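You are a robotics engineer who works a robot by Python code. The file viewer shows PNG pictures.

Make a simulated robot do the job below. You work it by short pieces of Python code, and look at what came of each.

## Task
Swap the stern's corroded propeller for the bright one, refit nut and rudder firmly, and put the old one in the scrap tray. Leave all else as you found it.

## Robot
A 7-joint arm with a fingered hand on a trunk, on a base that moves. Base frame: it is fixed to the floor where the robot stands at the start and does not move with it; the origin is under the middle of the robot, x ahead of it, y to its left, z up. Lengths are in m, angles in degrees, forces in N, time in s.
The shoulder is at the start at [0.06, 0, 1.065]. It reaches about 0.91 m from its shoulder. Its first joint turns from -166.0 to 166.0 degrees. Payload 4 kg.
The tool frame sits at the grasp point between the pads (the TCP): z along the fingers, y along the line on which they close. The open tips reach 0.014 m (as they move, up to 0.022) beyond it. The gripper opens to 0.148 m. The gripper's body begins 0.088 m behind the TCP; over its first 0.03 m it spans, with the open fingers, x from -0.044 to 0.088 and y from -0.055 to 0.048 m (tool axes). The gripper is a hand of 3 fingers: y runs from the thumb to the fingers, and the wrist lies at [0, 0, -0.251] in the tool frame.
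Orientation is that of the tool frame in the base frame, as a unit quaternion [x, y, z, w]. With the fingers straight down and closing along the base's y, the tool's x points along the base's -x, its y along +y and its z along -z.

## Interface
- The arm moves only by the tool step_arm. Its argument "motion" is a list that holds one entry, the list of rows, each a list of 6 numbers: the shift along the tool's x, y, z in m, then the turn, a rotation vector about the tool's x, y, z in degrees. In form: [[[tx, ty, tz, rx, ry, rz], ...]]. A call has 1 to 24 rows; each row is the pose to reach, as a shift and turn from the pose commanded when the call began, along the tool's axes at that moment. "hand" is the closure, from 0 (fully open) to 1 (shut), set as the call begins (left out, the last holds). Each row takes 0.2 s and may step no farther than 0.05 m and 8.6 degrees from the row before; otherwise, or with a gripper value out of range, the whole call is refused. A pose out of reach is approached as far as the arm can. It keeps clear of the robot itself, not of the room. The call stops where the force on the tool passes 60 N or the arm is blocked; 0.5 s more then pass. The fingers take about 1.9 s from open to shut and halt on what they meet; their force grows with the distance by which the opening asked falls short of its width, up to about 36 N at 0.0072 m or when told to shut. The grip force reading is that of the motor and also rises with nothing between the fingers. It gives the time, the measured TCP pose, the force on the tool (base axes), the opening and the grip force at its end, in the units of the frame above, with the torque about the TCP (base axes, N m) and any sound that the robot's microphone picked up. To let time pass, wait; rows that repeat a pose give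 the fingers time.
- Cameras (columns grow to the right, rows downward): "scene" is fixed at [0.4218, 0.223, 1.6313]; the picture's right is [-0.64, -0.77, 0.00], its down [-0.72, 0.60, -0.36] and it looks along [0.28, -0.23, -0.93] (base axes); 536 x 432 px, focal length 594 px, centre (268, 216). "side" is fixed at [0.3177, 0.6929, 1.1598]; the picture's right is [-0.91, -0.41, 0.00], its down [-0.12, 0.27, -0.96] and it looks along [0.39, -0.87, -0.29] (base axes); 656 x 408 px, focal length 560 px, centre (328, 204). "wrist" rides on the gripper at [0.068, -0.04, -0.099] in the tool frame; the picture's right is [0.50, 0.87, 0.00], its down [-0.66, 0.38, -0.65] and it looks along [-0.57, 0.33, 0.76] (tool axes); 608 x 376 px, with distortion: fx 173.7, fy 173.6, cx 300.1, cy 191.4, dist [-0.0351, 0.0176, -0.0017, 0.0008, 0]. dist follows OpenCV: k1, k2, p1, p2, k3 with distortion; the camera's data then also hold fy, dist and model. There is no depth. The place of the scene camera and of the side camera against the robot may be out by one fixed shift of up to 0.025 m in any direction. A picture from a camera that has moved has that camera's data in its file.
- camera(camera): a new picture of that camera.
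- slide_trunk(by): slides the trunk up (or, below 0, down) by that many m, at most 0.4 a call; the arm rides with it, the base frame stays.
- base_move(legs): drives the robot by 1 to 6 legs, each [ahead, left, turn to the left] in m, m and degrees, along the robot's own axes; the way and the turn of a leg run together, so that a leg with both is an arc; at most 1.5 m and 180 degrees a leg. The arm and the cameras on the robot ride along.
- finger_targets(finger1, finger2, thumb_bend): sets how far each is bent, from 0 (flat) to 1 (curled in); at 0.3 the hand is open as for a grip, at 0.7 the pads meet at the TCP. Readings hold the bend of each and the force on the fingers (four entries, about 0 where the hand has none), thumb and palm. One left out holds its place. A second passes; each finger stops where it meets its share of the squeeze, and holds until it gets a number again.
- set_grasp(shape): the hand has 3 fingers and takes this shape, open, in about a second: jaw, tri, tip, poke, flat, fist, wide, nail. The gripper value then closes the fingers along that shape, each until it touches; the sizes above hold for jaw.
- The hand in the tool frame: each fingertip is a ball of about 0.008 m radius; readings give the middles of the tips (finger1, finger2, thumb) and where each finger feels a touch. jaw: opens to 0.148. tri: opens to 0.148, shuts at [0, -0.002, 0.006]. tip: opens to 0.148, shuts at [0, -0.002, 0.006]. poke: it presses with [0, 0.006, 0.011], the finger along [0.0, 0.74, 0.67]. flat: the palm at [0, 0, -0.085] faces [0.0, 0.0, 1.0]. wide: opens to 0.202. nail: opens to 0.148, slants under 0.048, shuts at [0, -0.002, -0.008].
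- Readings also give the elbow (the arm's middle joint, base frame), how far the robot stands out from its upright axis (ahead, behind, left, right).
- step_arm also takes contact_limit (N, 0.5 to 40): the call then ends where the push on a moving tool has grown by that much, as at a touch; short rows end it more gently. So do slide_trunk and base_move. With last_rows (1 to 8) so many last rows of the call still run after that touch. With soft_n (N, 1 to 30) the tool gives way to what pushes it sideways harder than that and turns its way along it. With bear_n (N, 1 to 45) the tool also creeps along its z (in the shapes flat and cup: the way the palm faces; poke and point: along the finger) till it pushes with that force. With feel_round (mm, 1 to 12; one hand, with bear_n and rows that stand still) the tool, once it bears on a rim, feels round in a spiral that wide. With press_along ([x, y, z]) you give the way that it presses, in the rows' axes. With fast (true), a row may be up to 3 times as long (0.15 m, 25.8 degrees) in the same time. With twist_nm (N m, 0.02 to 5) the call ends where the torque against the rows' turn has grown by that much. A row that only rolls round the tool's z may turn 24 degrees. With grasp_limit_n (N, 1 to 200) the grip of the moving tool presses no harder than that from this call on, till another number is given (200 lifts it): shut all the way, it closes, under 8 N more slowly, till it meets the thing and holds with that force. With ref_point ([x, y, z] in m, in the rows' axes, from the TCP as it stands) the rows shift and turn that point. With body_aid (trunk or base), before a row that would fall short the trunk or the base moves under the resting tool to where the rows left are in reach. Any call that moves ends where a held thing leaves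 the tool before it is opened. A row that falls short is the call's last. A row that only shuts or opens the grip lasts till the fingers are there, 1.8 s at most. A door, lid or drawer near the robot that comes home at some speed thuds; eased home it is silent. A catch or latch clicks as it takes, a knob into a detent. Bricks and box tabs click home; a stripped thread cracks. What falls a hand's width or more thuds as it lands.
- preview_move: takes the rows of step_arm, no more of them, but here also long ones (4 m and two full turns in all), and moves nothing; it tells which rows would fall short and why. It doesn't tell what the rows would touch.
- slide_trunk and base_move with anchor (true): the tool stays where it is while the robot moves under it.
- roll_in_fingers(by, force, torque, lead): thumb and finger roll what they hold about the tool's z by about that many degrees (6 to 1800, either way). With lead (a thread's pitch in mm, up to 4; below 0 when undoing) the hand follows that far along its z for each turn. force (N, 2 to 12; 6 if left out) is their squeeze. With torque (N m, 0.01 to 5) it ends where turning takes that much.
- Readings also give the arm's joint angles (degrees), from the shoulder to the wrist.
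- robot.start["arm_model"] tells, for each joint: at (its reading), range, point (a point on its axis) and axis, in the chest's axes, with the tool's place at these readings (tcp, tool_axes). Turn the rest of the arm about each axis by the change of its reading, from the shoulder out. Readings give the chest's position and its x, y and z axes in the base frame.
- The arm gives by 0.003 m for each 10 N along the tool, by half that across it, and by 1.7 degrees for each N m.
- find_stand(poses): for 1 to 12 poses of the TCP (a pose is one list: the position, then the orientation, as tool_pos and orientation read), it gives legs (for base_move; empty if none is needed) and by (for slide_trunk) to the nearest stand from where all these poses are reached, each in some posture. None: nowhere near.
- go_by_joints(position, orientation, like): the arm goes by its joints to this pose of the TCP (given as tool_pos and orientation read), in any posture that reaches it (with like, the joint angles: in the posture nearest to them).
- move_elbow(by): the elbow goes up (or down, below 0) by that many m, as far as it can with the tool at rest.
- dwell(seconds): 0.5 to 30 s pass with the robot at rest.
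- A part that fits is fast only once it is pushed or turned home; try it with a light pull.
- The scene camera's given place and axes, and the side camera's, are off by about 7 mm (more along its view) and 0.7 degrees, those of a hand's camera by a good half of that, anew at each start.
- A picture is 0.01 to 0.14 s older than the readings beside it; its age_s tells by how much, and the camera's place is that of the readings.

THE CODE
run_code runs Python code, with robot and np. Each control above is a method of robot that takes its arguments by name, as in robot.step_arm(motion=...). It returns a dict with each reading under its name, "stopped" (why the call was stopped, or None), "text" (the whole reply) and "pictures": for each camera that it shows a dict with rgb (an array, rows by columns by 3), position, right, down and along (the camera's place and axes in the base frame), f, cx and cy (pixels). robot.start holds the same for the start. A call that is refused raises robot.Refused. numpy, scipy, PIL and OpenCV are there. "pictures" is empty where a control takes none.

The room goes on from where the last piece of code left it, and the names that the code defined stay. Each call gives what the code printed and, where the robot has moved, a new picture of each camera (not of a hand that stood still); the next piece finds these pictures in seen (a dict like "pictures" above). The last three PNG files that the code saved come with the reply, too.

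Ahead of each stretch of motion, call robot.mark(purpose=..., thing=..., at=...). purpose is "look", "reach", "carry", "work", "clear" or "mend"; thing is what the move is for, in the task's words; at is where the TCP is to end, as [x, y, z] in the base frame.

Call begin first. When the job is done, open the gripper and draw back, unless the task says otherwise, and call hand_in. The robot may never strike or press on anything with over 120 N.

Request:
begin()

```text
The code runs in /workdir/runs/start0.
time_s: 0.0
tool_pos: [0.395, 0.0317, 1.0639]
orientation: [-0.001, 1.0, 0.0, 0.0]
ft_force: [-0.3, 0.0, 0.2]
moment: [-0.01, 0.02, -0.01]
gripper_width: 0.1479
grip_force: 0.1
shape: jaw
bend: [0.3, 0.3, 0.3]
finger forces: [0.0, 0.0, 0.1, 0.1, 0.1, 0.1]
fingertips: [[0.0706, 0.0411, 0.006], [-0.0711, 0.0404, 0.0056], [0.0, -0.0819, 0.0059]]
joint angles: [-8.8, -2.3, -3.4, 114.5, -0.1, 67.8, -84.5]
elbow: [0.0805, 0.0001, 1.4029]
trunk travel left (down, up): [-0.5, 0.09]
robot x, y, heading: [0.0036, -0.0034, 0.0]
stands out: [0.477, 0.285, 0.331, 0.261]
chest position: [-0.0007, 0.0003, 1.0641]
chest axes: [[1.0, 0.0, 0.0], [0.0, 1.0, -0.0001], [0.0, 0.0001, 1.0]]
at 0 s; pictures: scene, wrist, side
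```

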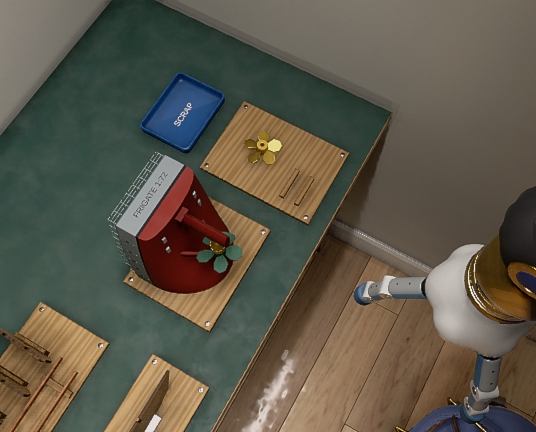

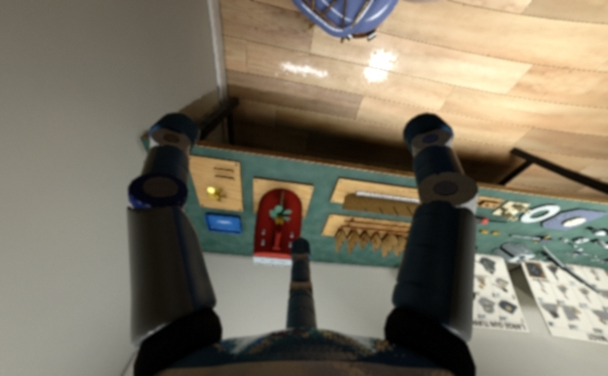

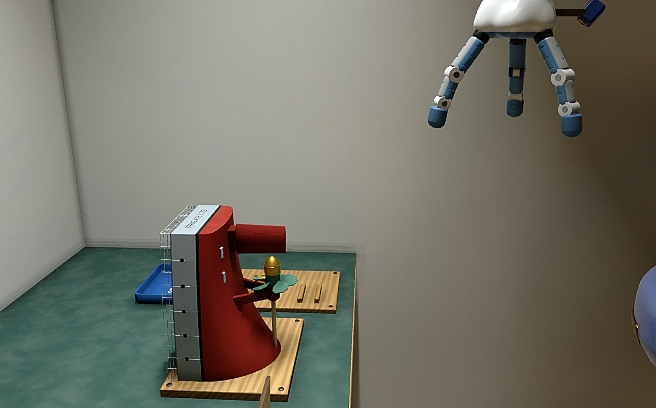

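```python
from PIL import Image
import cv2, json
S=robot.start
print({k:v for k,v in S.items() if k not in('pictures',)})
for n,p in S['pictures'].items():
    print(n,{k:v for k,v in p.items() if k!='rgb'})
def crop(p,box,s,name):
    im=Image.fromarray(p['rgb']).crop(box)
    im=im.resize((im.width*s,im.height*s),Image.BICUBIC); im.save(name)
P=S['pictures']
crop(P['scene'],(100,130,290,340),5,'a.png')
crop(P['side'],(140,190,360,408),5,'b.png')
crop(P['scene'],(190,90,360,230),6,'c.png')
```

```text
{'stopped': None, 'text': 'time_s: 0.0\ntool_pos: [0.395, 0.0317, 1.0639]\norientation: [-0.001, 1.0, 0.0, 0.0]\nft_force: [-0.3, 0.0, 0.2]\nmoment: [-0.01, 0.02, -0.01]\ngripper_width: 0.1479\ngrip_force: 0.1\nshape: jaw\nbend: [0.3, 0.3, 0.3]\nfinger forces: [0.0, 0.0, 0.1, 0.1, 0.1, 0.1]\nfingertips: [[0.0706, 0.0411, 0.006], [-0.0711, 0.0404, 0.0056], [0.0, -0.0819, 0.0059]]\njoint angles: [-8.8, -2.3, -3.4, 114.5, -0.1, 67.8, -84.5]\nelbow: [0.0805, 0.0001, 1.4029]\ntrunk travel left (down, up): [-0.5, 0.09]\nrobot x, y, heading: [0.0036, -0.0034, 0.0]\nstands out: [0.477, 0.285, 0.331, 0.261]\nchest position: [-0.0007, 0.0003, 1.0641]\nchest axes: [[1.0, 0.0, 0.0], [0.0, 1.0, -0.0001], [0.0, 0.0001, 1.0]]', 'time_s': 0.0, 'tool_pos': [0.395, 0.0317, 1.0639], 'orientation': [-0.001, 1.0, 0.0, 0.0], 'ft_force': [-0.3, 0.0, 0.2], 'moment': [-0.01, 0.02, -0.01], 'gripper_width': 0.1479, 'grip_force': 0.1, 'shape': 'jaw', 'bend': [0.3, 0.3, 0.3], 'finger forces': [0.0, 0.0, 0.1, 0.1, 0.1, 0.1], 'fingertips': [[0.0706, 0.0411, 0.006], [-0.0711, 0.0404, 0.0056], [0.0, -0.0819, 0.0059]], 'joint angles': [-8.8, -2.3, -3.4, 114.5, -0.1, 67.8, -84.5], 'elbow': [0.0805, 0.0001, 1.4029], 'trunk travel left (down, up)': [-0.5, 0.09], 'robot x, y, heading': [0.0036, -0.0034, 0.0],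 'stands out': [0.477, 0.285, 0.331, 0.261], 'chest position': [-0.0007, 0.0003, 1.0641], 'chest axes': [[1.0, 0.0, 0.0], [0.0, 1.0, -0.0001], [0.0, 0.0001, 1.0]], 'arm_model': {'at': [-8.8, -2.31, -3.36, 114.51, -0.15, 67.79, -84.49], 'range': [[-164.0, 164.0], [-84.0, 118.0], [-147.0, 147.0], [2.0, 147.0], [-164.0, 164.0], [-115.0, 115.0], [-172.0, 172.0]], 'point': [[0.06, -0.0001, -0.1617], [0.06, -0.0001, 0.0002], [0.056, -0.0007, 0.1011], [0.0829, 0.0013, 0.338], [0.192, 0.0117, 0.3327], [0.3947, 0.0312, 0.2496], [0.3947, 0.0312, 0.1796]], 'axis': [[0.0, 0.0001, -1.0], [-0.1529, 0.9882, 0.0001], [-0.0398, -0.0062, 0.9992], [-0.0948, 0.9955, 0.0024], [0.9216, 0.0887, -0.3779], [-0.0957, 0.9954, 0.0], [0.0, 0.0, -1.0]], 'slides': [False, False, False, False, False, False, False], 'tcp': [0.3947, 0.0312, -0.0011], 'tool_axes': [[-1.0, 0.0002, 0.0], [0.0002, 1.0, 0.0], [0.0, 0.0, -1.0]]}}
scene {'position': array([0.4218, 0.223 , 1.6313]), 'right': array([-0.6398, -0.7685,  0.    ]), 'down': array([-0.7168,  0.5968, -0.3605]), 'along': array([ 0.2771, -0.2307, -0.9327]), 'f': 593.5, 'cx': 268.0, 'cy': 216.0, 'age_s': 0.104}
wrist {'position': array([ 0.3261, -0.0093,  1.1617]), 'right': array([-5.00e-01,  8.66e-01,  8.00e-04]), 'down': array([0.6562, 0.3784, 0.6528]), 'along': array([ 0.5651,  0.3269, -0.7575]), 'f': 173.7, 'cx': 300.1, 'cy': 191.4, 'fy': 173.6, 'dist': array([-0.0351,  0.0176, -0.0017,  0.0008,  0.    ]), 'model': 'radial', 'age_s': 0.039}
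side {'position': array([0.3177, 0.6929, 1.1598]), 'right': array([-0.912 , -0.4102,  0.    ]), 'down': array([-0.1202,  0.2672, -0.9561]), 'along': array([ 0.3922, -0.872 , -0.293 ]), 'f': 560.5, 'cx': 328.0, 'cy': 204.0, 'age_s': 0.068}
at 0 s; pictures: a.png, b.png, c.png
```

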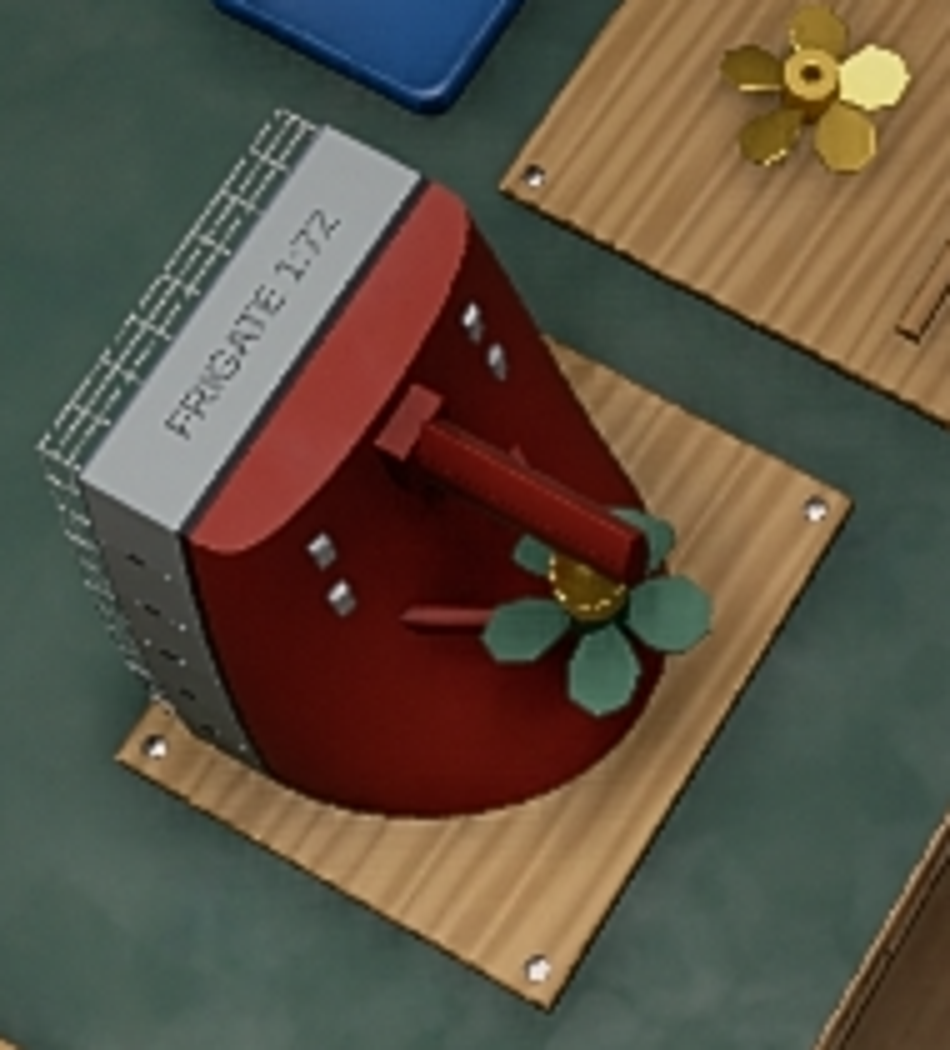

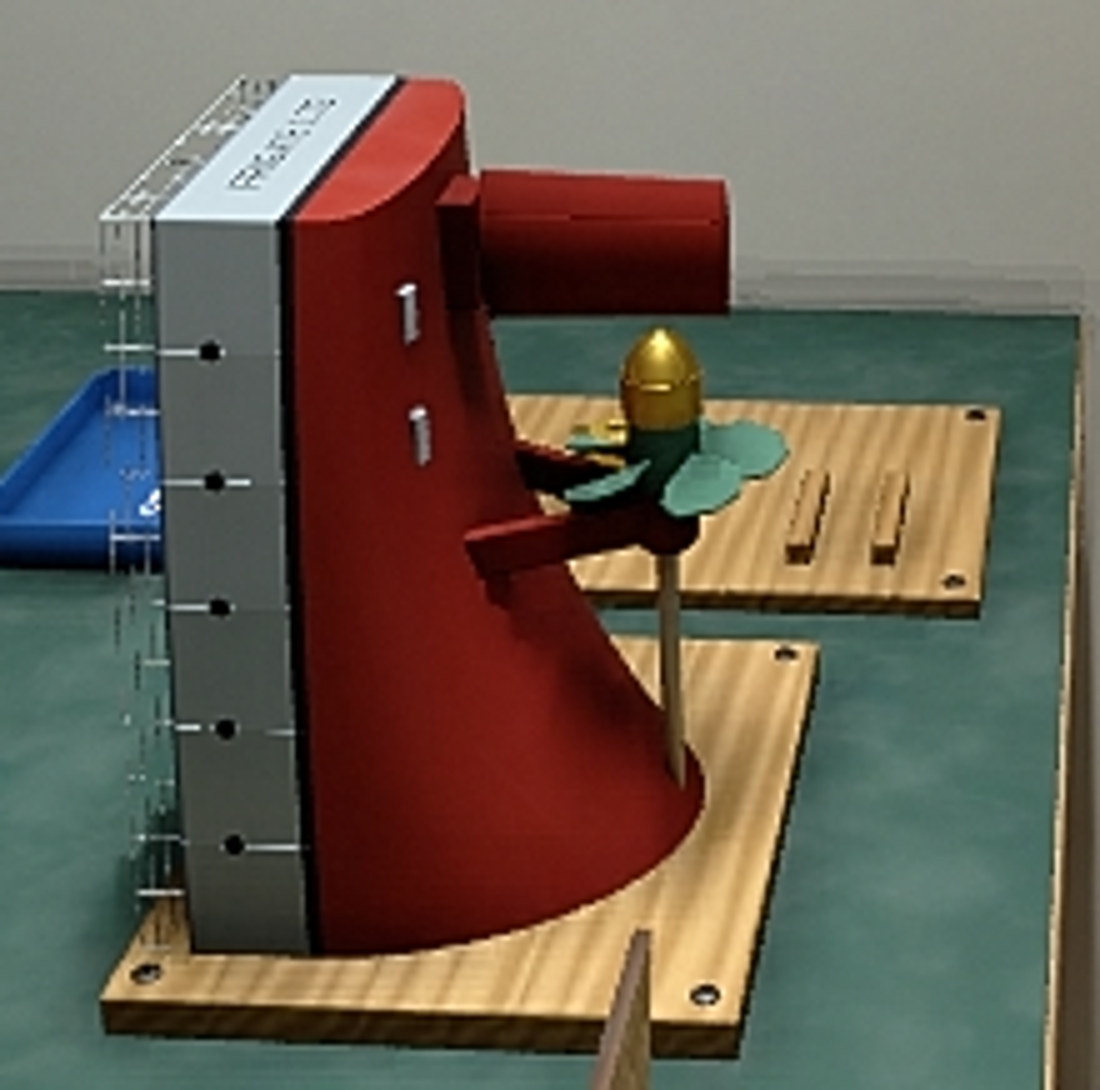

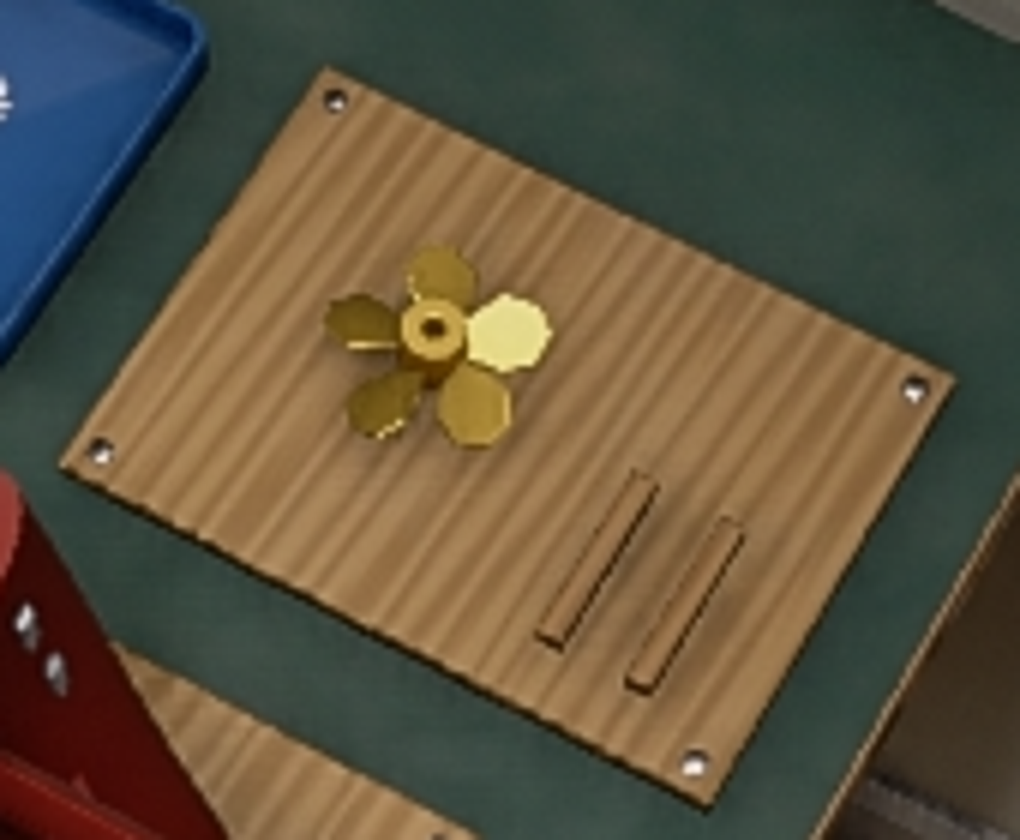

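```python
from scipy.spatial.transform import Rotation as R
def ray(p,u,v):
    if 'dist' in p:
        K=np.array([[p['f'],0,p['cx']],[0,p['fy'],p['cy']],[0,0,1]])
        x,y=cv2.undistortPoints(np.array([[[u,v]]],float),K,np.array(p['dist']))[0,0]
    else:
        x,y=(u-p['cx'])/p['f'],(v-p['cy'])/p['f']
    d=np.array(p['right'])*x+np.array(p['down'])*y+np.array(p['along'])
    return np.array(p['position'],float),d/np.linalg.norm(d)
def proj(p,X):
    d=np.array(X,float)-p['position']
    c=np.array([d@p['right'],d@p['down'],d@p['along']])
    if 'dist' in p:
        K=np.array([[p['f'],0,p['cx']],[0,p['fy'],p['cy']],[0,0,1]])
        return cv2.projectPoints(c[None],np.zeros(3),np.zeros(3),K,np.array(p['dist']))[0][0,0]
    return np.array([p['cx']+p['f']*c[0]/c[2],p['cy']+p['f']*c[1]/c[2]])
def tri(*rays):
    A=np.zeros((3,3));b=np.zeros(3)
    for o,d in rays:
        M=np.eye(3)-np.outer(d,d);A+=M;b+=M@o
    X=np.linalg.solve(A,b)
    return X,[round(float(np.linalg.norm(np.cross(X-o,d))),4) for o,d in rays]
def onz(p,u,v,z):
    o,d=ray(p,u,v);return o+d*(z-o[2])/d[2]
np.set_printoptions(precision=4,suppress=True)
sc,sd,wr=P['scene'],P['side'],P['wrist']
A_=lambda u,v:(100+u/5,130+v/5)
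B_=lambda u,v:(140+u/5,190+v/5)
C_=lambda u,v:(190+u/6,90+v/6)
pairs={'s1':(A_(815,510),B_(785,654)),'s2':(A_(538,969),B_(705,995)),'s3':(A_(155,746),B_(146,973)),
'p1':(C_(914,389),B_(976,415)),'p2':(C_(694,763),B_(953,581)),
'greyNL':(A_(82,478),B_(157,220)),'greyNR':(A_(180,530),B_(279,220)),'greyFL':(A_(325,127),B_(291,75)),'greyFR':(A_(420,175),B_(397,75)),
'rudTipTop':(A_(640,540),B_(724,181)),'rudRootTop':(A_(432,423),B_(482,171)),
'blockNR':(A_(405,459),B_(474,205)),'blockNL':(A_(376,443),B_(440,205)),
'rail1n':(C_(548,637),B_(798,546)),'rail2n':(C_(638,682),B_(884,546)),'rail1f':(C_(645,475),B_(818,472)),'rail2f':(C_(733,520),B_(897,472)),
}
for k,(a,b) in pairs.items(): print(k,*tri(ray(sc,*a),ray(sd,*b)))
Rt=R.from_quat(S['orientation'])
for t in S['fingertips']:
    X=np.array(S['tool_pos'])+Rt.apply(t); print(X,proj(sc,X),proj(sd,X))
crop(sd,(410,0,620,150),5,'a.png')
crop(sc,(340,230,536,432),5,'b.png')
crop(wr,(170,140,340,280),6,'c.png')
```

```text
s1 [0.6683 0.0276 0.7471] [0.0004, 0.0004]
s2 [0.6095 0.1838 0.7463] [0.0003, 0.0003]
s3 [0.7391 0.2322 0.7462] [0.0003, 0.0003]
p1 [ 0.6892 -0.1622  0.7438] [0.001, 0.001]
p2 [ 0.6446 -0.0419  0.7436] [0.0008, 0.0008]
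greyNL [0.74   0.2042 0.9335] [0.0008, 0.0008]
greyNR [0.7129 0.1934 0.9339] [0.0007, 0.0007]
greyFL [0.7796 0.0996 0.9347] [0.0009, 0.0009]
greyFR [0.7524 0.0889 0.9352] [0.0009, 0.0009]
rudTipTop [0.641  0.1062 0.9258] [0.0003, 0.0003]
rudRootTop [0.6992 0.1275 0.927 ] [0.0002, 0.0002]
blockNR [0.6966 0.1375 0.9218] [0.001, 0.001]
blockNL [0.7049 0.1406 0.9216] [0.0011, 0.0011]
rail1n [ 0.6957 -0.034   0.749 ] [0.0009, 0.0009]
rail2n [ 0.6699 -0.0439  0.7498] [0.001, 0.001]
rail1f [ 0.7149 -0.0856  0.7493] [0.0014, 0.0014]
rail2f [ 0.6892 -0.0948  0.7503] [0.0011, 0.0011]
[0.3243 0.0727 1.0579] [462.6377 420.4358] [570.8406 136.4457]
[0.466  0.0722 1.0583] [357.3777 302.6544] [434.3109 126.8252]
[ 0.3952 -0.0502  1.058 ] [496.202  279.0551] [513.3364 116.5157]
at 0 s; pictures: a.png, b.png, c.png
```

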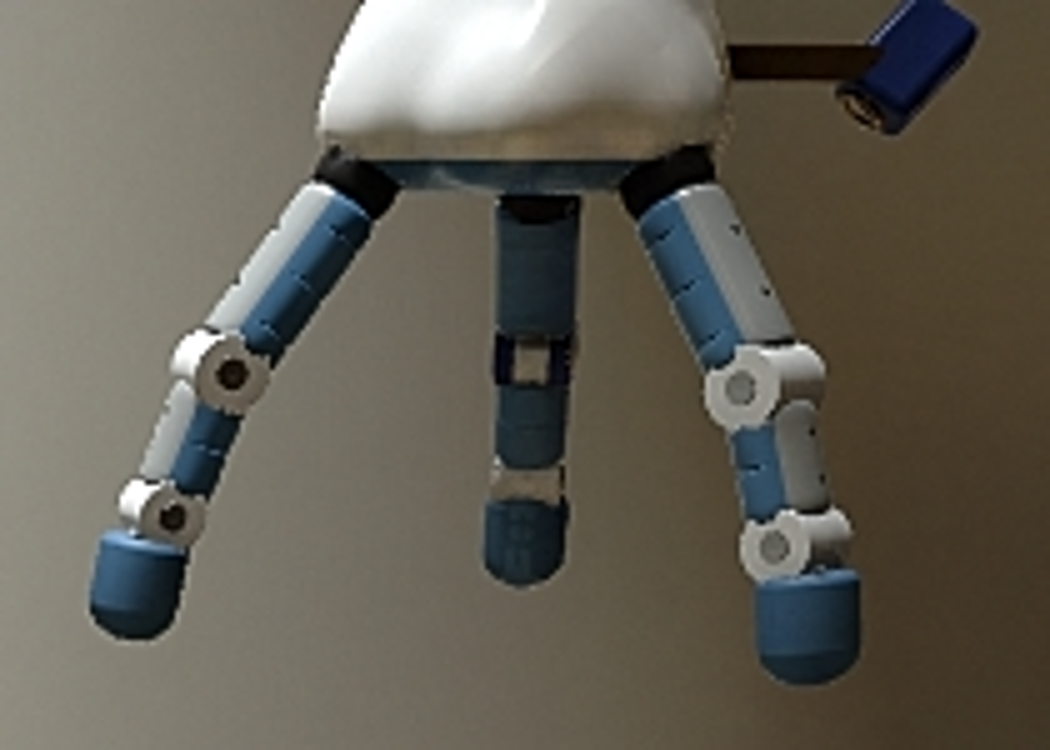

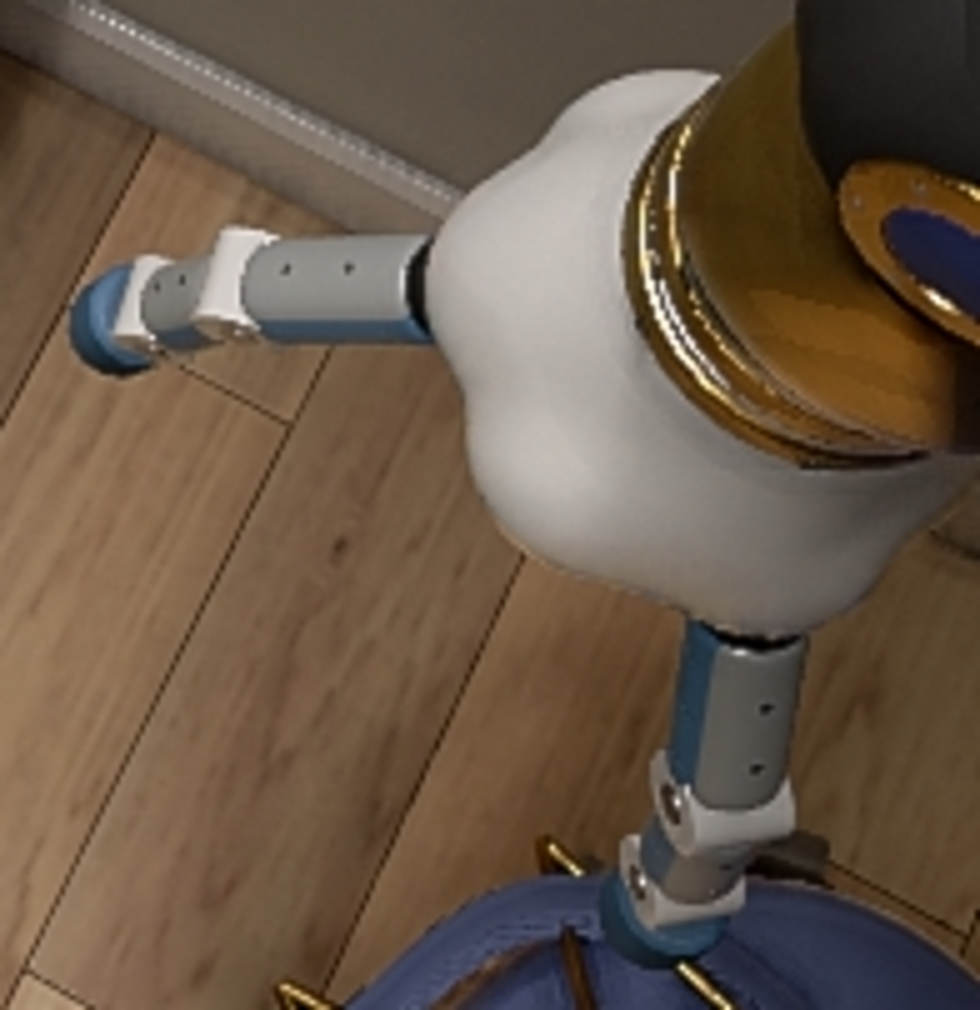

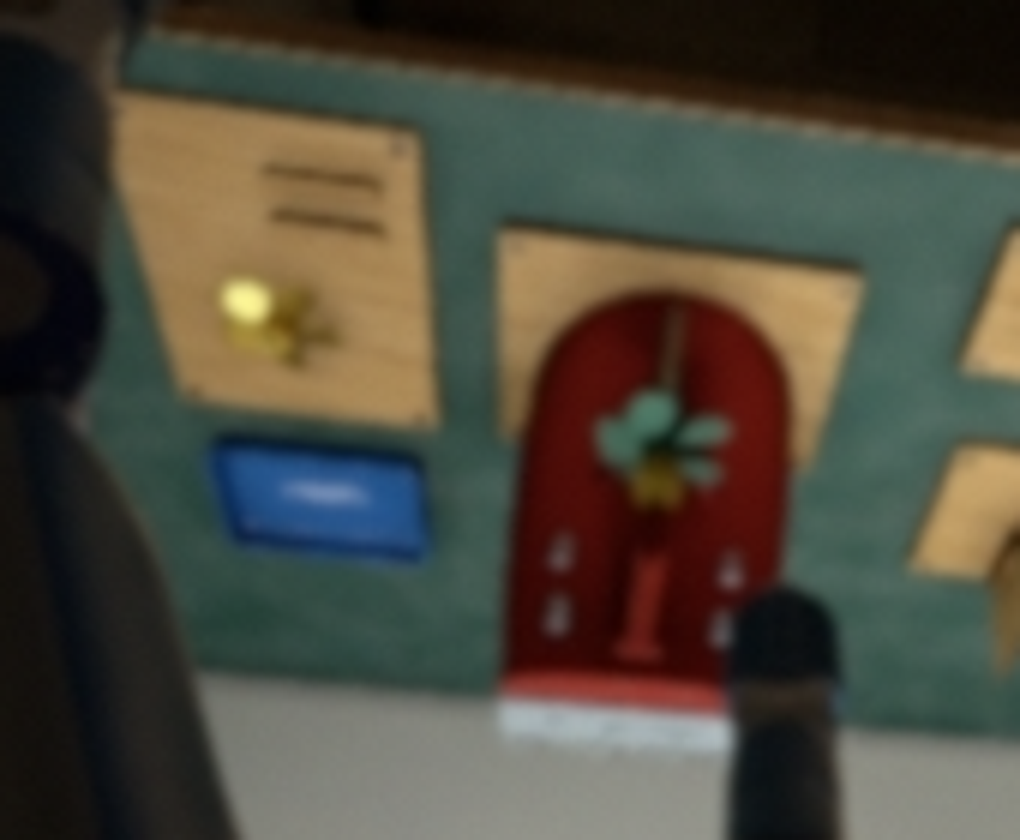

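```python
def zoom(p,box,s,name,gain=1.0,gamma=1.0,grid=None,marks=()):
    x0,y0,x1,y1=box
    a=np.asarray(p['rgb'])[y0:y1,x0:x1].astype(np.float32)/255
    a=cv2.resize(a,None,fx=s,fy=s,interpolation=cv2.INTER_CUBIC)
    a=np.ascontiguousarray((np.clip(a*gain,0,1)**gamma*255).astype(np.uint8))
    if grid:
        for x in range((x0//grid+1)*grid,x1,grid):
            X=int((x-x0)*s);cv2.line(a,(X,0),(X,12),(255,255,0),1);cv2.putText(a,str(x),(X-12,24),0,0.4,(255,255,0),1)
        for y in range((y0//grid+1)*grid,y1,grid):
            Y=int((y-y0)*s);cv2.line(a,(0,Y),(12,Y),(255,255,0),1);cv2.putText(a,str(y),(14,Y+4),0,0.4,(255,255,0),1)
    for m in marks:
        cv2.drawMarker(a,(int(round((m[0]-x0)*s)),int(round((m[1]-y0)*s))),(0,255,255),cv2.MARKER_CROSS,10,1)
    Image.fromarray(a).save(name)
zoom(sd,(222,215,306,310),12,'a.png',1.3,0.6,10)
zoom(sc,(168,198,250,280),12,'b.png',1.3,0.6,10)
zoom(sd,(280,265,350,320),14,'c.png',1.0,1.0,10)
print(tri(ray(sc,362,295),ray(sd,437,120)),tri(ray(sc,472.5,413),ray(sd,571.4,128)))
```

```text
(array([0.4667, 0.065 , 1.065 ]), [0.0015, 0.0015]) (array([0.3246, 0.063 , 1.0651]), [0.0003, 0.0003])
at 0 s; pictures: a.png, b.png, c.png
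```

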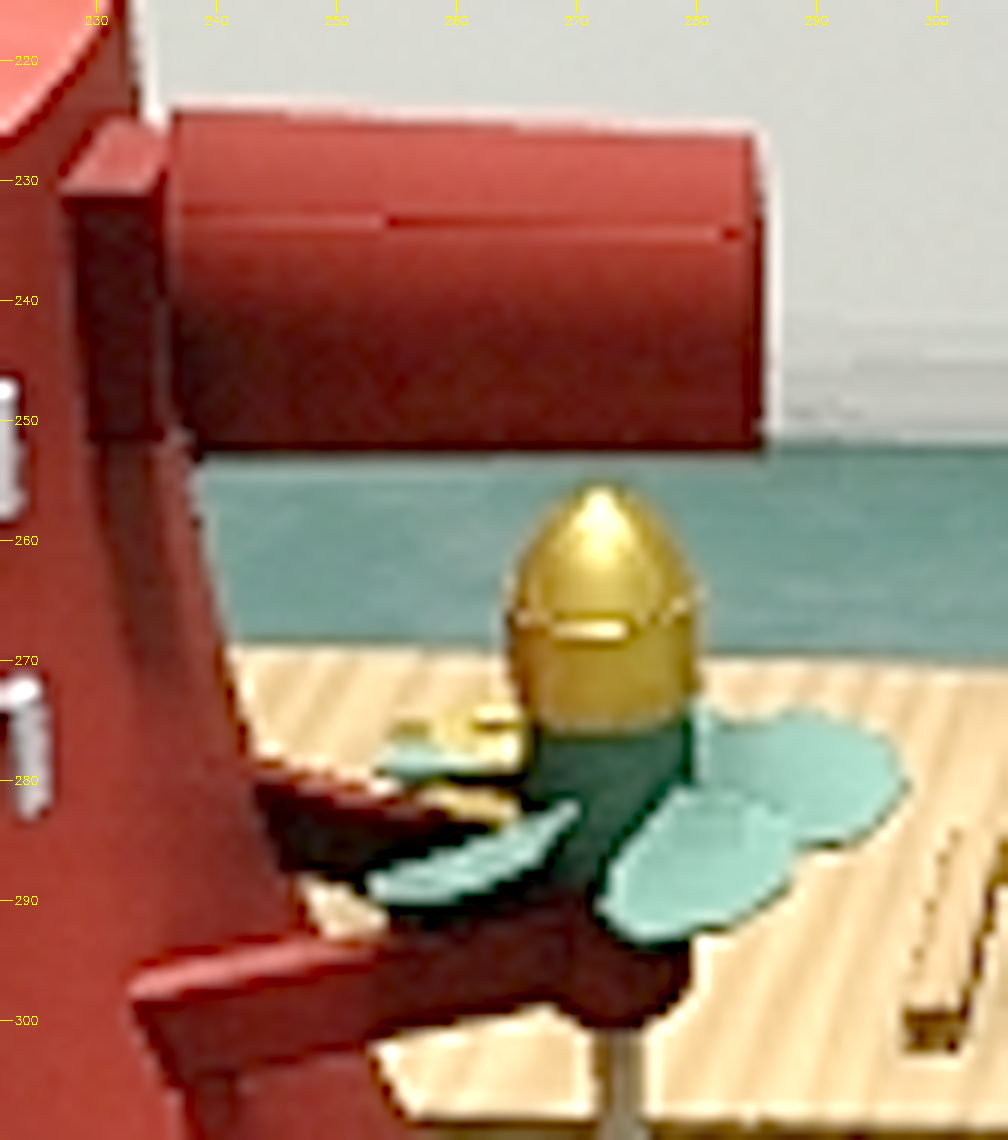

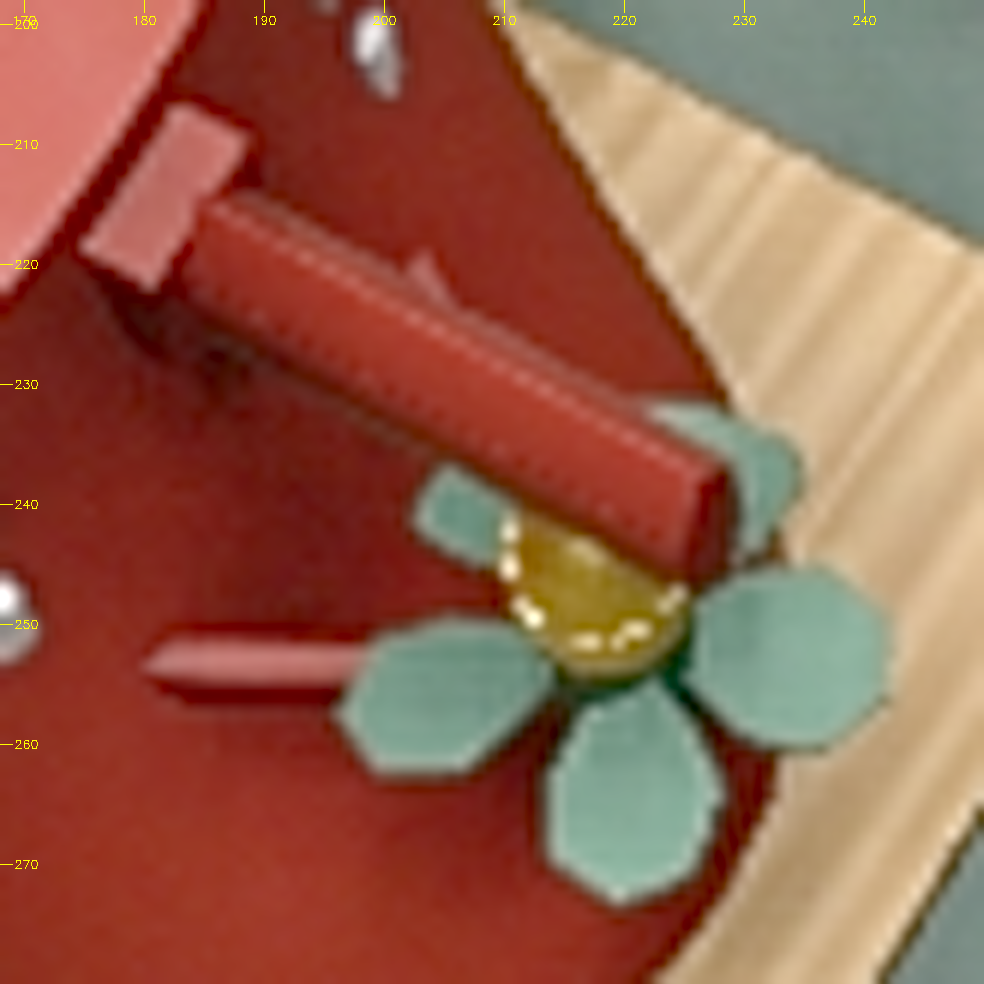

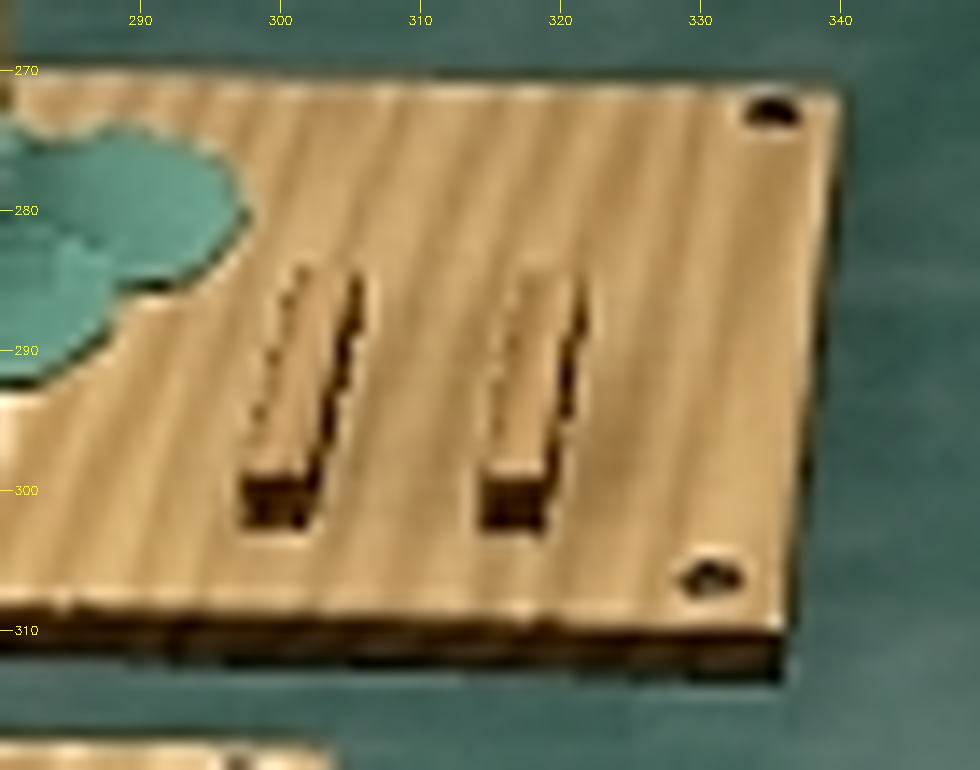

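```python
off=np.array([-0.0005,0.008,-0.007])
th=np.radians(20.6); U=np.array([np.cos(th),np.sin(th),0]); V=np.array([-np.sin(th),np.cos(th),0]); Z=np.array([0,0,1.])
uv=lambda X:np.array([X@U,X@V,X[2]])
W=lambda u,v,z:U*u+V*v+Z*z
def show(n,X): print(n,X+off,uv(X+off))
X,e=tri(ray(sc,216.8,243),ray(sd,272,255.3));show('nut tip',X);print(e)
X,e=tri(ray(sc,262.2,144.5),ray(sd,264,274.5));show('new hub',X);print(e)
for z in(0.76,0.765,0.77): show('newhub',onz(sc,262.2,144.5,z)); print(proj(sd,onz(sc,262.2,144.5,z)))
for q in [(180,72),(226,96),(187,153),(139,125),(183,112)]: show('tray',onz(sc,*q,0.748))
for q in [(391,113),(300,280),(222,420)]: show('table edge',onz(sc,*q,0.734))
for q in [(332,236),(425,280)]: show('wall',onz(sc,*q,0.0))
for k,(a,b) in pairs.items(): show(k,tri(ray(sc,*a),ray(sd,*b))[0])
def quat(yaw): return (R.from_euler('z',yaw,degrees=True)*R.from_quat([0,1,0,0])).as_quat()
poses=[list(W(.657,-.119,.86))+list(quat(20.6)),list(W(.657,-.119,.98))+list(quat(20.6)),list(W(.63,-.29,.76))+list(quat(-70)),list(W(.70,-.34,.76))+list(quat(0)),list(W(.83,-.33,.76))+list(quat(0)),list(W(.83,-.33,.85))+list(quat(0))]
print(robot.find_stand(poses=poses))
zoom(sc,(238,125,288,172),18,'a.png',1.0,0.8,10)
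zoom(sc,(130,60,240,160),9,'b.png',1.0,0.8,10)
```

```text
nut tip [0.6559 0.1233 0.8803] [ 0.6573 -0.1154  0.8803]
[0.0004, 0.0004]
new hub [ 0.7802 -0.0574  0.7569] [ 0.7101 -0.3283  0.7569]
[0.0018, 0.0018]
newhub [ 0.7835 -0.0581  0.753 ] [ 0.713  -0.3301  0.753 ]
[261.6038 275.8953]
newhub [ 0.7815 -0.0565  0.758 ] [ 0.7116 -0.3278  0.758 ]
[262.0564 273.7841]
newhub [ 0.7794 -0.0548  0.763 ] [ 0.7103 -0.3255  0.763 ]
[262.5125 271.6563]
tray [ 0.9918 -0.0423  0.741 ] [ 0.9135 -0.3886  0.741 ]
tray [ 0.9014 -0.0741  0.741 ] [ 0.8177 -0.3865  0.741 ]
tray [0.8563 0.0442 0.741 ] [ 0.8171 -0.2599  0.741 ]
tray [0.9509 0.0748 0.741 ] [ 0.9164 -0.2646  0.741 ]
tray [0.9235 0.0022 0.741 ] [ 0.8652 -0.3228  0.741 ]
table edge [ 0.6986 -0.2779  0.727 ] [ 0.5561 -0.506   0.727 ]
table edge [0.574  0.0391 0.727 ] [ 0.551  -0.1653  0.727 ]
table edge [0.4895 0.2599 0.727 ] [0.5496 0.071  0.727 ]
wall [ 0.7389 -0.2757 -0.007 ] [ 0.5947 -0.518  -0.007 ]
wall [ 0.4726 -0.3896 -0.007 ] [ 0.3053 -0.531  -0.007 ]
s1 [0.6678 0.0356 0.7401] [ 0.6376 -0.2017  0.7401]
s2 [0.609  0.1918 0.7393] [ 0.6375 -0.0347  0.7393]
s3 [0.7386 0.2402 0.7392] [ 0.7758 -0.035   0.7392]
p1 [ 0.6887 -0.1542  0.7368] [ 0.5904 -0.3867  0.7368]
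p2 [ 0.6441 -0.0339  0.7366] [ 0.591  -0.2584  0.7366]
greyNL [0.7395 0.2122 0.9265] [ 0.7668 -0.0615  0.9265]
greyNR [0.7124 0.2014 0.9269] [ 0.7377 -0.0621  0.9269]
greyFL [0.7791 0.1076 0.9277] [ 0.7672 -0.1735  0.9277]
greyFR [0.7519 0.0969 0.9282] [ 0.7379 -0.1738  0.9282]
rudTipTop [0.6405 0.1142 0.9188] [ 0.6398 -0.1185  0.9188]
rudRootTop [0.6987 0.1355 0.92  ] [ 0.7017 -0.119   0.92  ]
blockNR [0.6961 0.1455 0.9148] [ 0.7028 -0.1087  0.9148]
blockNL [0.7044 0.1486 0.9146] [ 0.7116 -0.1088  0.9146]
rail1n [ 0.6952 -0.026   0.742 ] [ 0.6416 -0.269   0.742 ]
rail2n [ 0.6694 -0.0359  0.7428] [ 0.614  -0.2691  0.7428]
rail1f [ 0.7144 -0.0776  0.7423] [ 0.6414 -0.324   0.7423]
rail2f [ 0.6887 -0.0868  0.7433] [ 0.6142 -0.3236  0.7433]
{'stopped': None, 'text': 'legs: [[0.3, 0.0, 0.0]]\nby: 0.0', 'legs': [[0.3, 0.0, 0.0]], 'by': 0.0, 'pictures': {}}
at 0 s; pictures: scene, wrist, side, a.png, b.png
```

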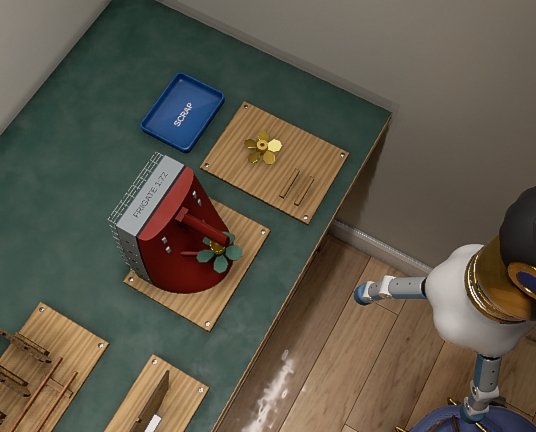

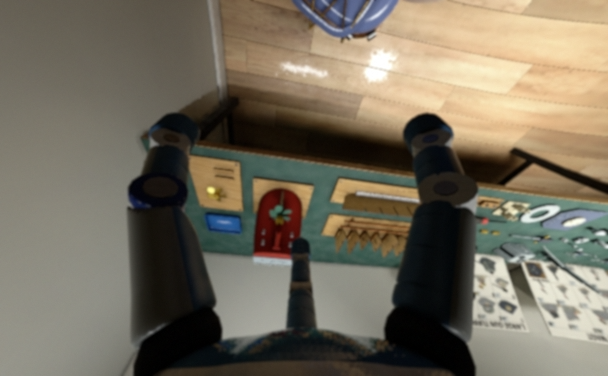

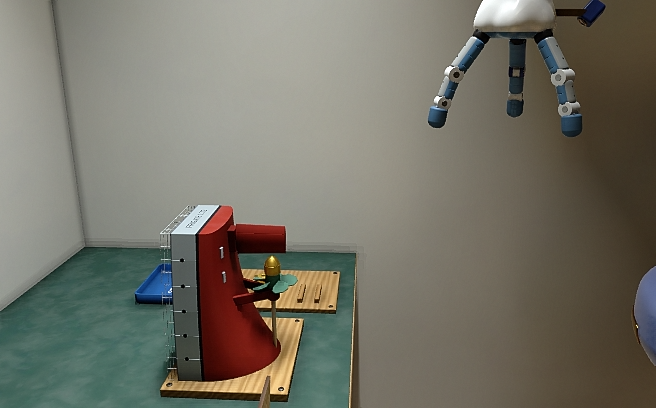

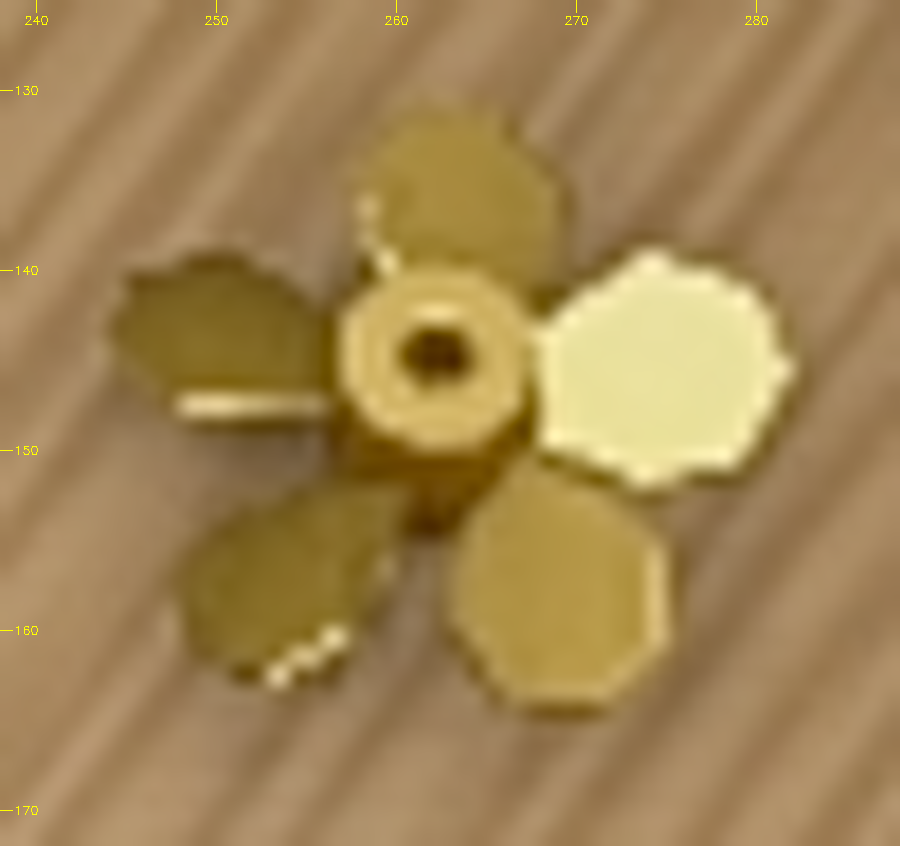

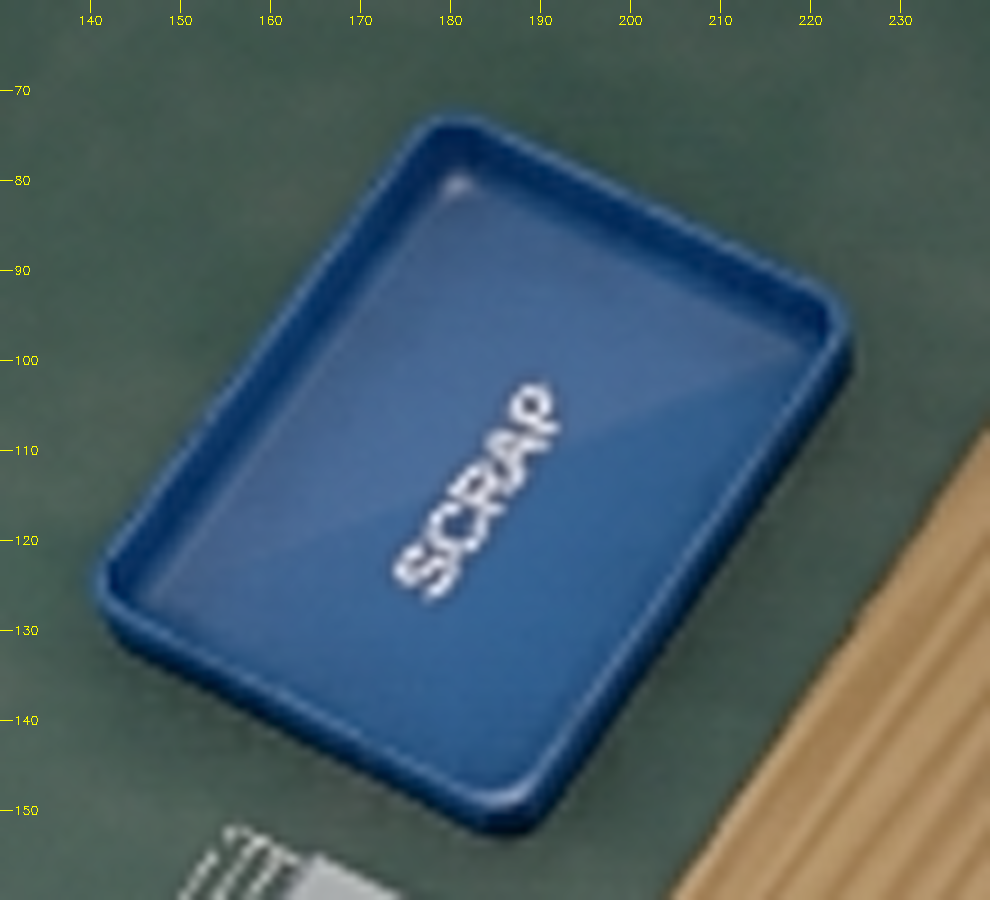

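```python
from scipy.spatial.transform import Slerp
from scipy.interpolate import CubicSpline, PchipInterpolator
LOG=[]; last=S; SHOTS=[(S,S['pictures'])]
def rot(yaw): return R.from_quat(quat(yaw))
def yaw_of(r):
    y=R.from_quat(r['orientation']).apply([0,1,0]); return np.degrees(np.arctan2(-y[0],y[1]))
def rep(r,full=False):
    global last
    last=r; LOG.append(r)
    if full: print(r['text']); return r
    zt=R.from_quat(r['orientation']).apply([0,0,1])
    print('t',r['time_s'],'uvz',uv(np.array(r['tool_pos'])),'yaw %.1f'%yaw_of(r),'tilt',np.degrees(uv(zt)[:2]).round(2),'F',uv(np.array(r['ft_force'])).round(1),'M',uv(np.array(r['moment'])).round(3),'w',r['gripper_width'],'g',r['grip_force'],'stop',r['stopped'])
    known=('time_s','tool_pos','orientation','ft_force','moment','gripper_width','grip_force','shape','bend','elbow','trunk travel','robot x','stands out','chest')
    for l in r['text'].split('\n'):
        if not l.startswith(known): print('   ',l)
    return r
def cur(): return np.array(last['tool_pos']),R.from_quat(last['orientation'])
def rows_to(poses,frm=None):
    p0,r0=frm or cur()
    return [list(map(float,r0.inv().apply(p-p0)))+list(map(float,(r0.inv()*r).as_rotvec(degrees=True))) for p,r in poses]
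def path(way,step=0.03,ang=7.5,n=None,frm=None):
    """smooth poses through way points [(pos,rot),...]"""
    p0,r0=frm or cur()
    ps=np.array([p0]+[w[0] for w in way]); rs=R.concatenate([r0]+[w[1] for w in way])
    seg=[max(np.linalg.norm(ps[i+1]-ps[i])/step,np.degrees((rs[i].inv()*rs[i+1]).magnitude())/ang,1e-3) for i in range(len(way))]
    s=np.r_[0,np.cumsum(seg)]
    f=PchipInterpolator(s,ps) if len(way)>1 else (lambda t:ps[0]+(ps[1]-ps[0])*t/s[-1])
    sl=Slerp(s,rs)
    n=n or int(np.ceil(s[-1]))+(1 if s[-1]>2 else 0)
    w=np.ones(n)
    if n>3: w[0]=w[-1]=0.5
    ts=np.minimum(np.cumsum(w)/w.sum()*s[-1],s[-1])
    return [(np.array(f(t)),sl(t)) for t in ts]
def go(way,step=0.03,ang=7.5,n=None,hold=0,**kw):
    ps=path(way,step,ang,n); ps+= [ps[-1]]*hold
    out=None
    while ps:
        out=rep(robot.step_arm(motion=[rows_to(ps[:24])],**kw)); ps=ps[24:]
        if out['stopped']: break
    return out
def tips(r=None):
    r=r or last
    return np.array(r['tool_pos'])+R.from_quat(r['orientation']).apply(r['fingertips'])
robot.mark(purpose='reach',thing='rudder',at=list(map(float,W(.665,-.1135,.955))))
rep(robot.base_move(legs=[[0.27,0,0]]),True)
go([(W(.665,-.1135,.955),rot(20.6))],step=0.022,hand=0.78)
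```

```text
time_s: 2.5
tool_pos: [0.6665, 0.0298, 1.0644]
orientation: [0.002, 1.0, 0.001, 0.0]
ft_force: [-1.0, 0.5, 0.6]
moment: [-0.02, -0.02, 0.0]
gripper_width: 0.1479
grip_force: 0.0
shape: jaw
bend: [0.3, 0.3, 0.3]
finger forces: [0.1, 0.1, 0.0, 0.0, 0.0, 0.0]
fingertips: [[0.0706, 0.0411, 0.006], [-0.0711, 0.0404, 0.0056], [0.0, -0.0819, 0.0059]]
joint angles: [-8.8, -2.3, -3.4, 114.5, -0.1, 67.8, -84.5]
elbow: [0.3534, 0.0013, 1.4021]
trunk travel left (down, up): [-0.5, 0.09]
robot x, y, heading: [0.2732, 0.0024, -0.2]
stands out: [0.477, 0.306, 0.331, 0.262]
chest position: [0.2712, 0.0005, 1.0644]
chest axes: [[1.0, -0.0033, 0.0008], [0.0033, 1.0, -0.0001], [-0.0008, 0.0001, 1.0]]
t 4.5 uvz [ 0.6659 -0.113   0.9547] yaw 20.5 tilt [ 0.11 -0.02] F [0.2 0.5 0.3] M [-0.026 -0.012  0.02 ] w 0.0418 g 7.5 stop None
    finger forces: [0.0, 0.0, 0.0, 0.1, 0.1, 0.0]
    fingertips: [[0.0218, 0.0136, 0.0061], [-0.0216, 0.0122, 0.0063], [0.0005, -0.0333, 0.0062]]
    joint angles: [-16.8, 8.9, 5.0, 122.6, -1.1, 48.5, -88.3]
    joints allow a turn about the tool's z of: [270.0, -90.0]
at 5 s; pictures: scene, wrist, side
```

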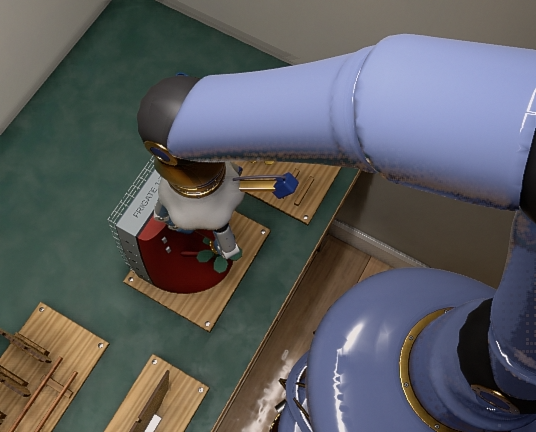

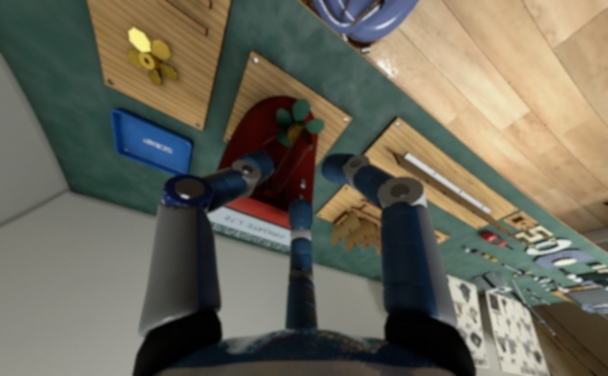

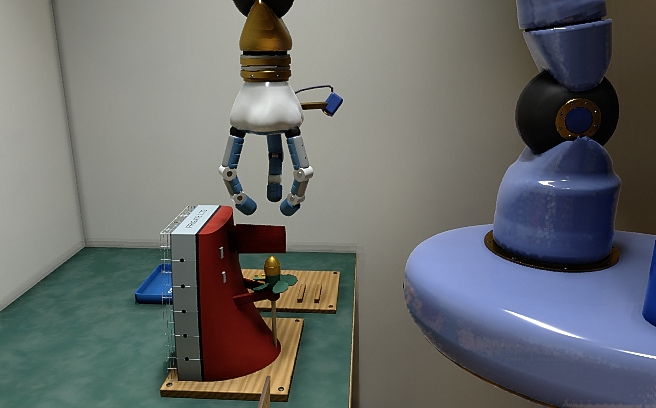

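```python
def shot():
    SHOTS.append((last,dict(seen)))
    return seen['scene'],seen['side'],seen['wrist']
c1,s1,w1=shot()
r=robot.camera(camera='side'); print(r['text'])
T=tips(r); print(T,[proj(s1,t-off) for t in T],[proj(w1,t) for t in T])
zoom(s1,(205,120,325,270),7,'a.png',1.2,0.7,10,[proj(s1,t-off) for t in T])
rud=[W(.6398,-.1185,.9188),W(.7017,-.119,.92),W(.6573,-.1175,.8803)]
zoom(w1,(215,80,375,240),6,'b.png',1.5,0.6,10,[proj(w1,t) for t in list(T)+rud])
zoom(w1,(90,0,230,110),7,'c.png',1.0,0.8,10)
```

```text
taken
Traceback (most recent call last):
  File "code6", line 7, in <module>
    T=tips(r); print(T,[proj(s1,t-off) for t in T],[proj(w1,t) for t in T])
  File "code5", line 44, in tips
    return np.array(r['tool_pos'])+R.from_quat(r['orientation']).apply(r['fingertips'])
                    ~^^^^^^^^^^^^
KeyError: 'tool_pos'
at 5 s; pictures: none, as the robot has not moved
```

```python
T=tips(); print(T,[proj(s1,t-off) for t in T],[proj(w1,t) for t in T])
zoom(s1,(205,120,325,270),7,'a.png',1.2,0.7,10,[proj(s1,t-off) for t in T])
rud=[W(.6398,-.1185,.9188),W(.7017,-.119,.92),W(.6573,-.1175,.8803)]
zoom(w1,(215,80,375,240),6,'b.png',1.5,0.6,10,[proj(w1,t) for t in list(T)+rud])
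zoom(w1,(90,0,230,110),7,'c.png',1.0,0.8,10)
print(last['text'])
```

```text
[[0.6379 0.1336 0.9486]
 [0.6791 0.1475 0.9484]
 [0.6743 0.0971 0.9485]] [array([278.7321, 208.2413]), array([243.6277, 207.2957]), array([267.7979, 197.1101])] [array([330.8324, 168.6634]), array([298.7452, 205.0963]), array([257.6549, 162.3828])]
time_s: 4.5
tool_pos: [0.6631, 0.1285, 0.9547]
orientation: [-0.178, 0.984, 0.0, 0.001]
ft_force: [0.0, 0.5, 0.3]
moment: [-0.02, -0.02, 0.02]
gripper_width: 0.0418
grip_force: 7.5
shape: jaw
bend: [0.6, 0.6, 0.57]
finger forces: [0.0, 0.0, 0.0, 0.1, 0.1, 0.0]
fingertips: [[0.0218, 0.0136, 0.0061], [-0.0216, 0.0122, 0.0063], [0.0005, -0.0333, 0.0062]]
joint angles: [-16.8, 8.9, 5.0, 122.6, -1.1, 48.5, -88.3]
elbow: [0.4161, 0.0306, 1.3933]
joints allow a turn about the tool's z of: [270.0, -90.0]
trunk travel left (down, up): [-0.5, 0.09]
robot x, y, heading: [0.2729, 0.0024, -0.2]
stands out: [0.445, 0.307, 0.331, 0.262]
chest position: [0.2717, 0.0005, 1.0644]
chest axes: [[1.0, -0.0033, 0.0], [0.0033, 1.0, -0.0001], [0.0, 0.0001, 1.0]]
at 5 s; pictures: a.png, b.png, c.png
```

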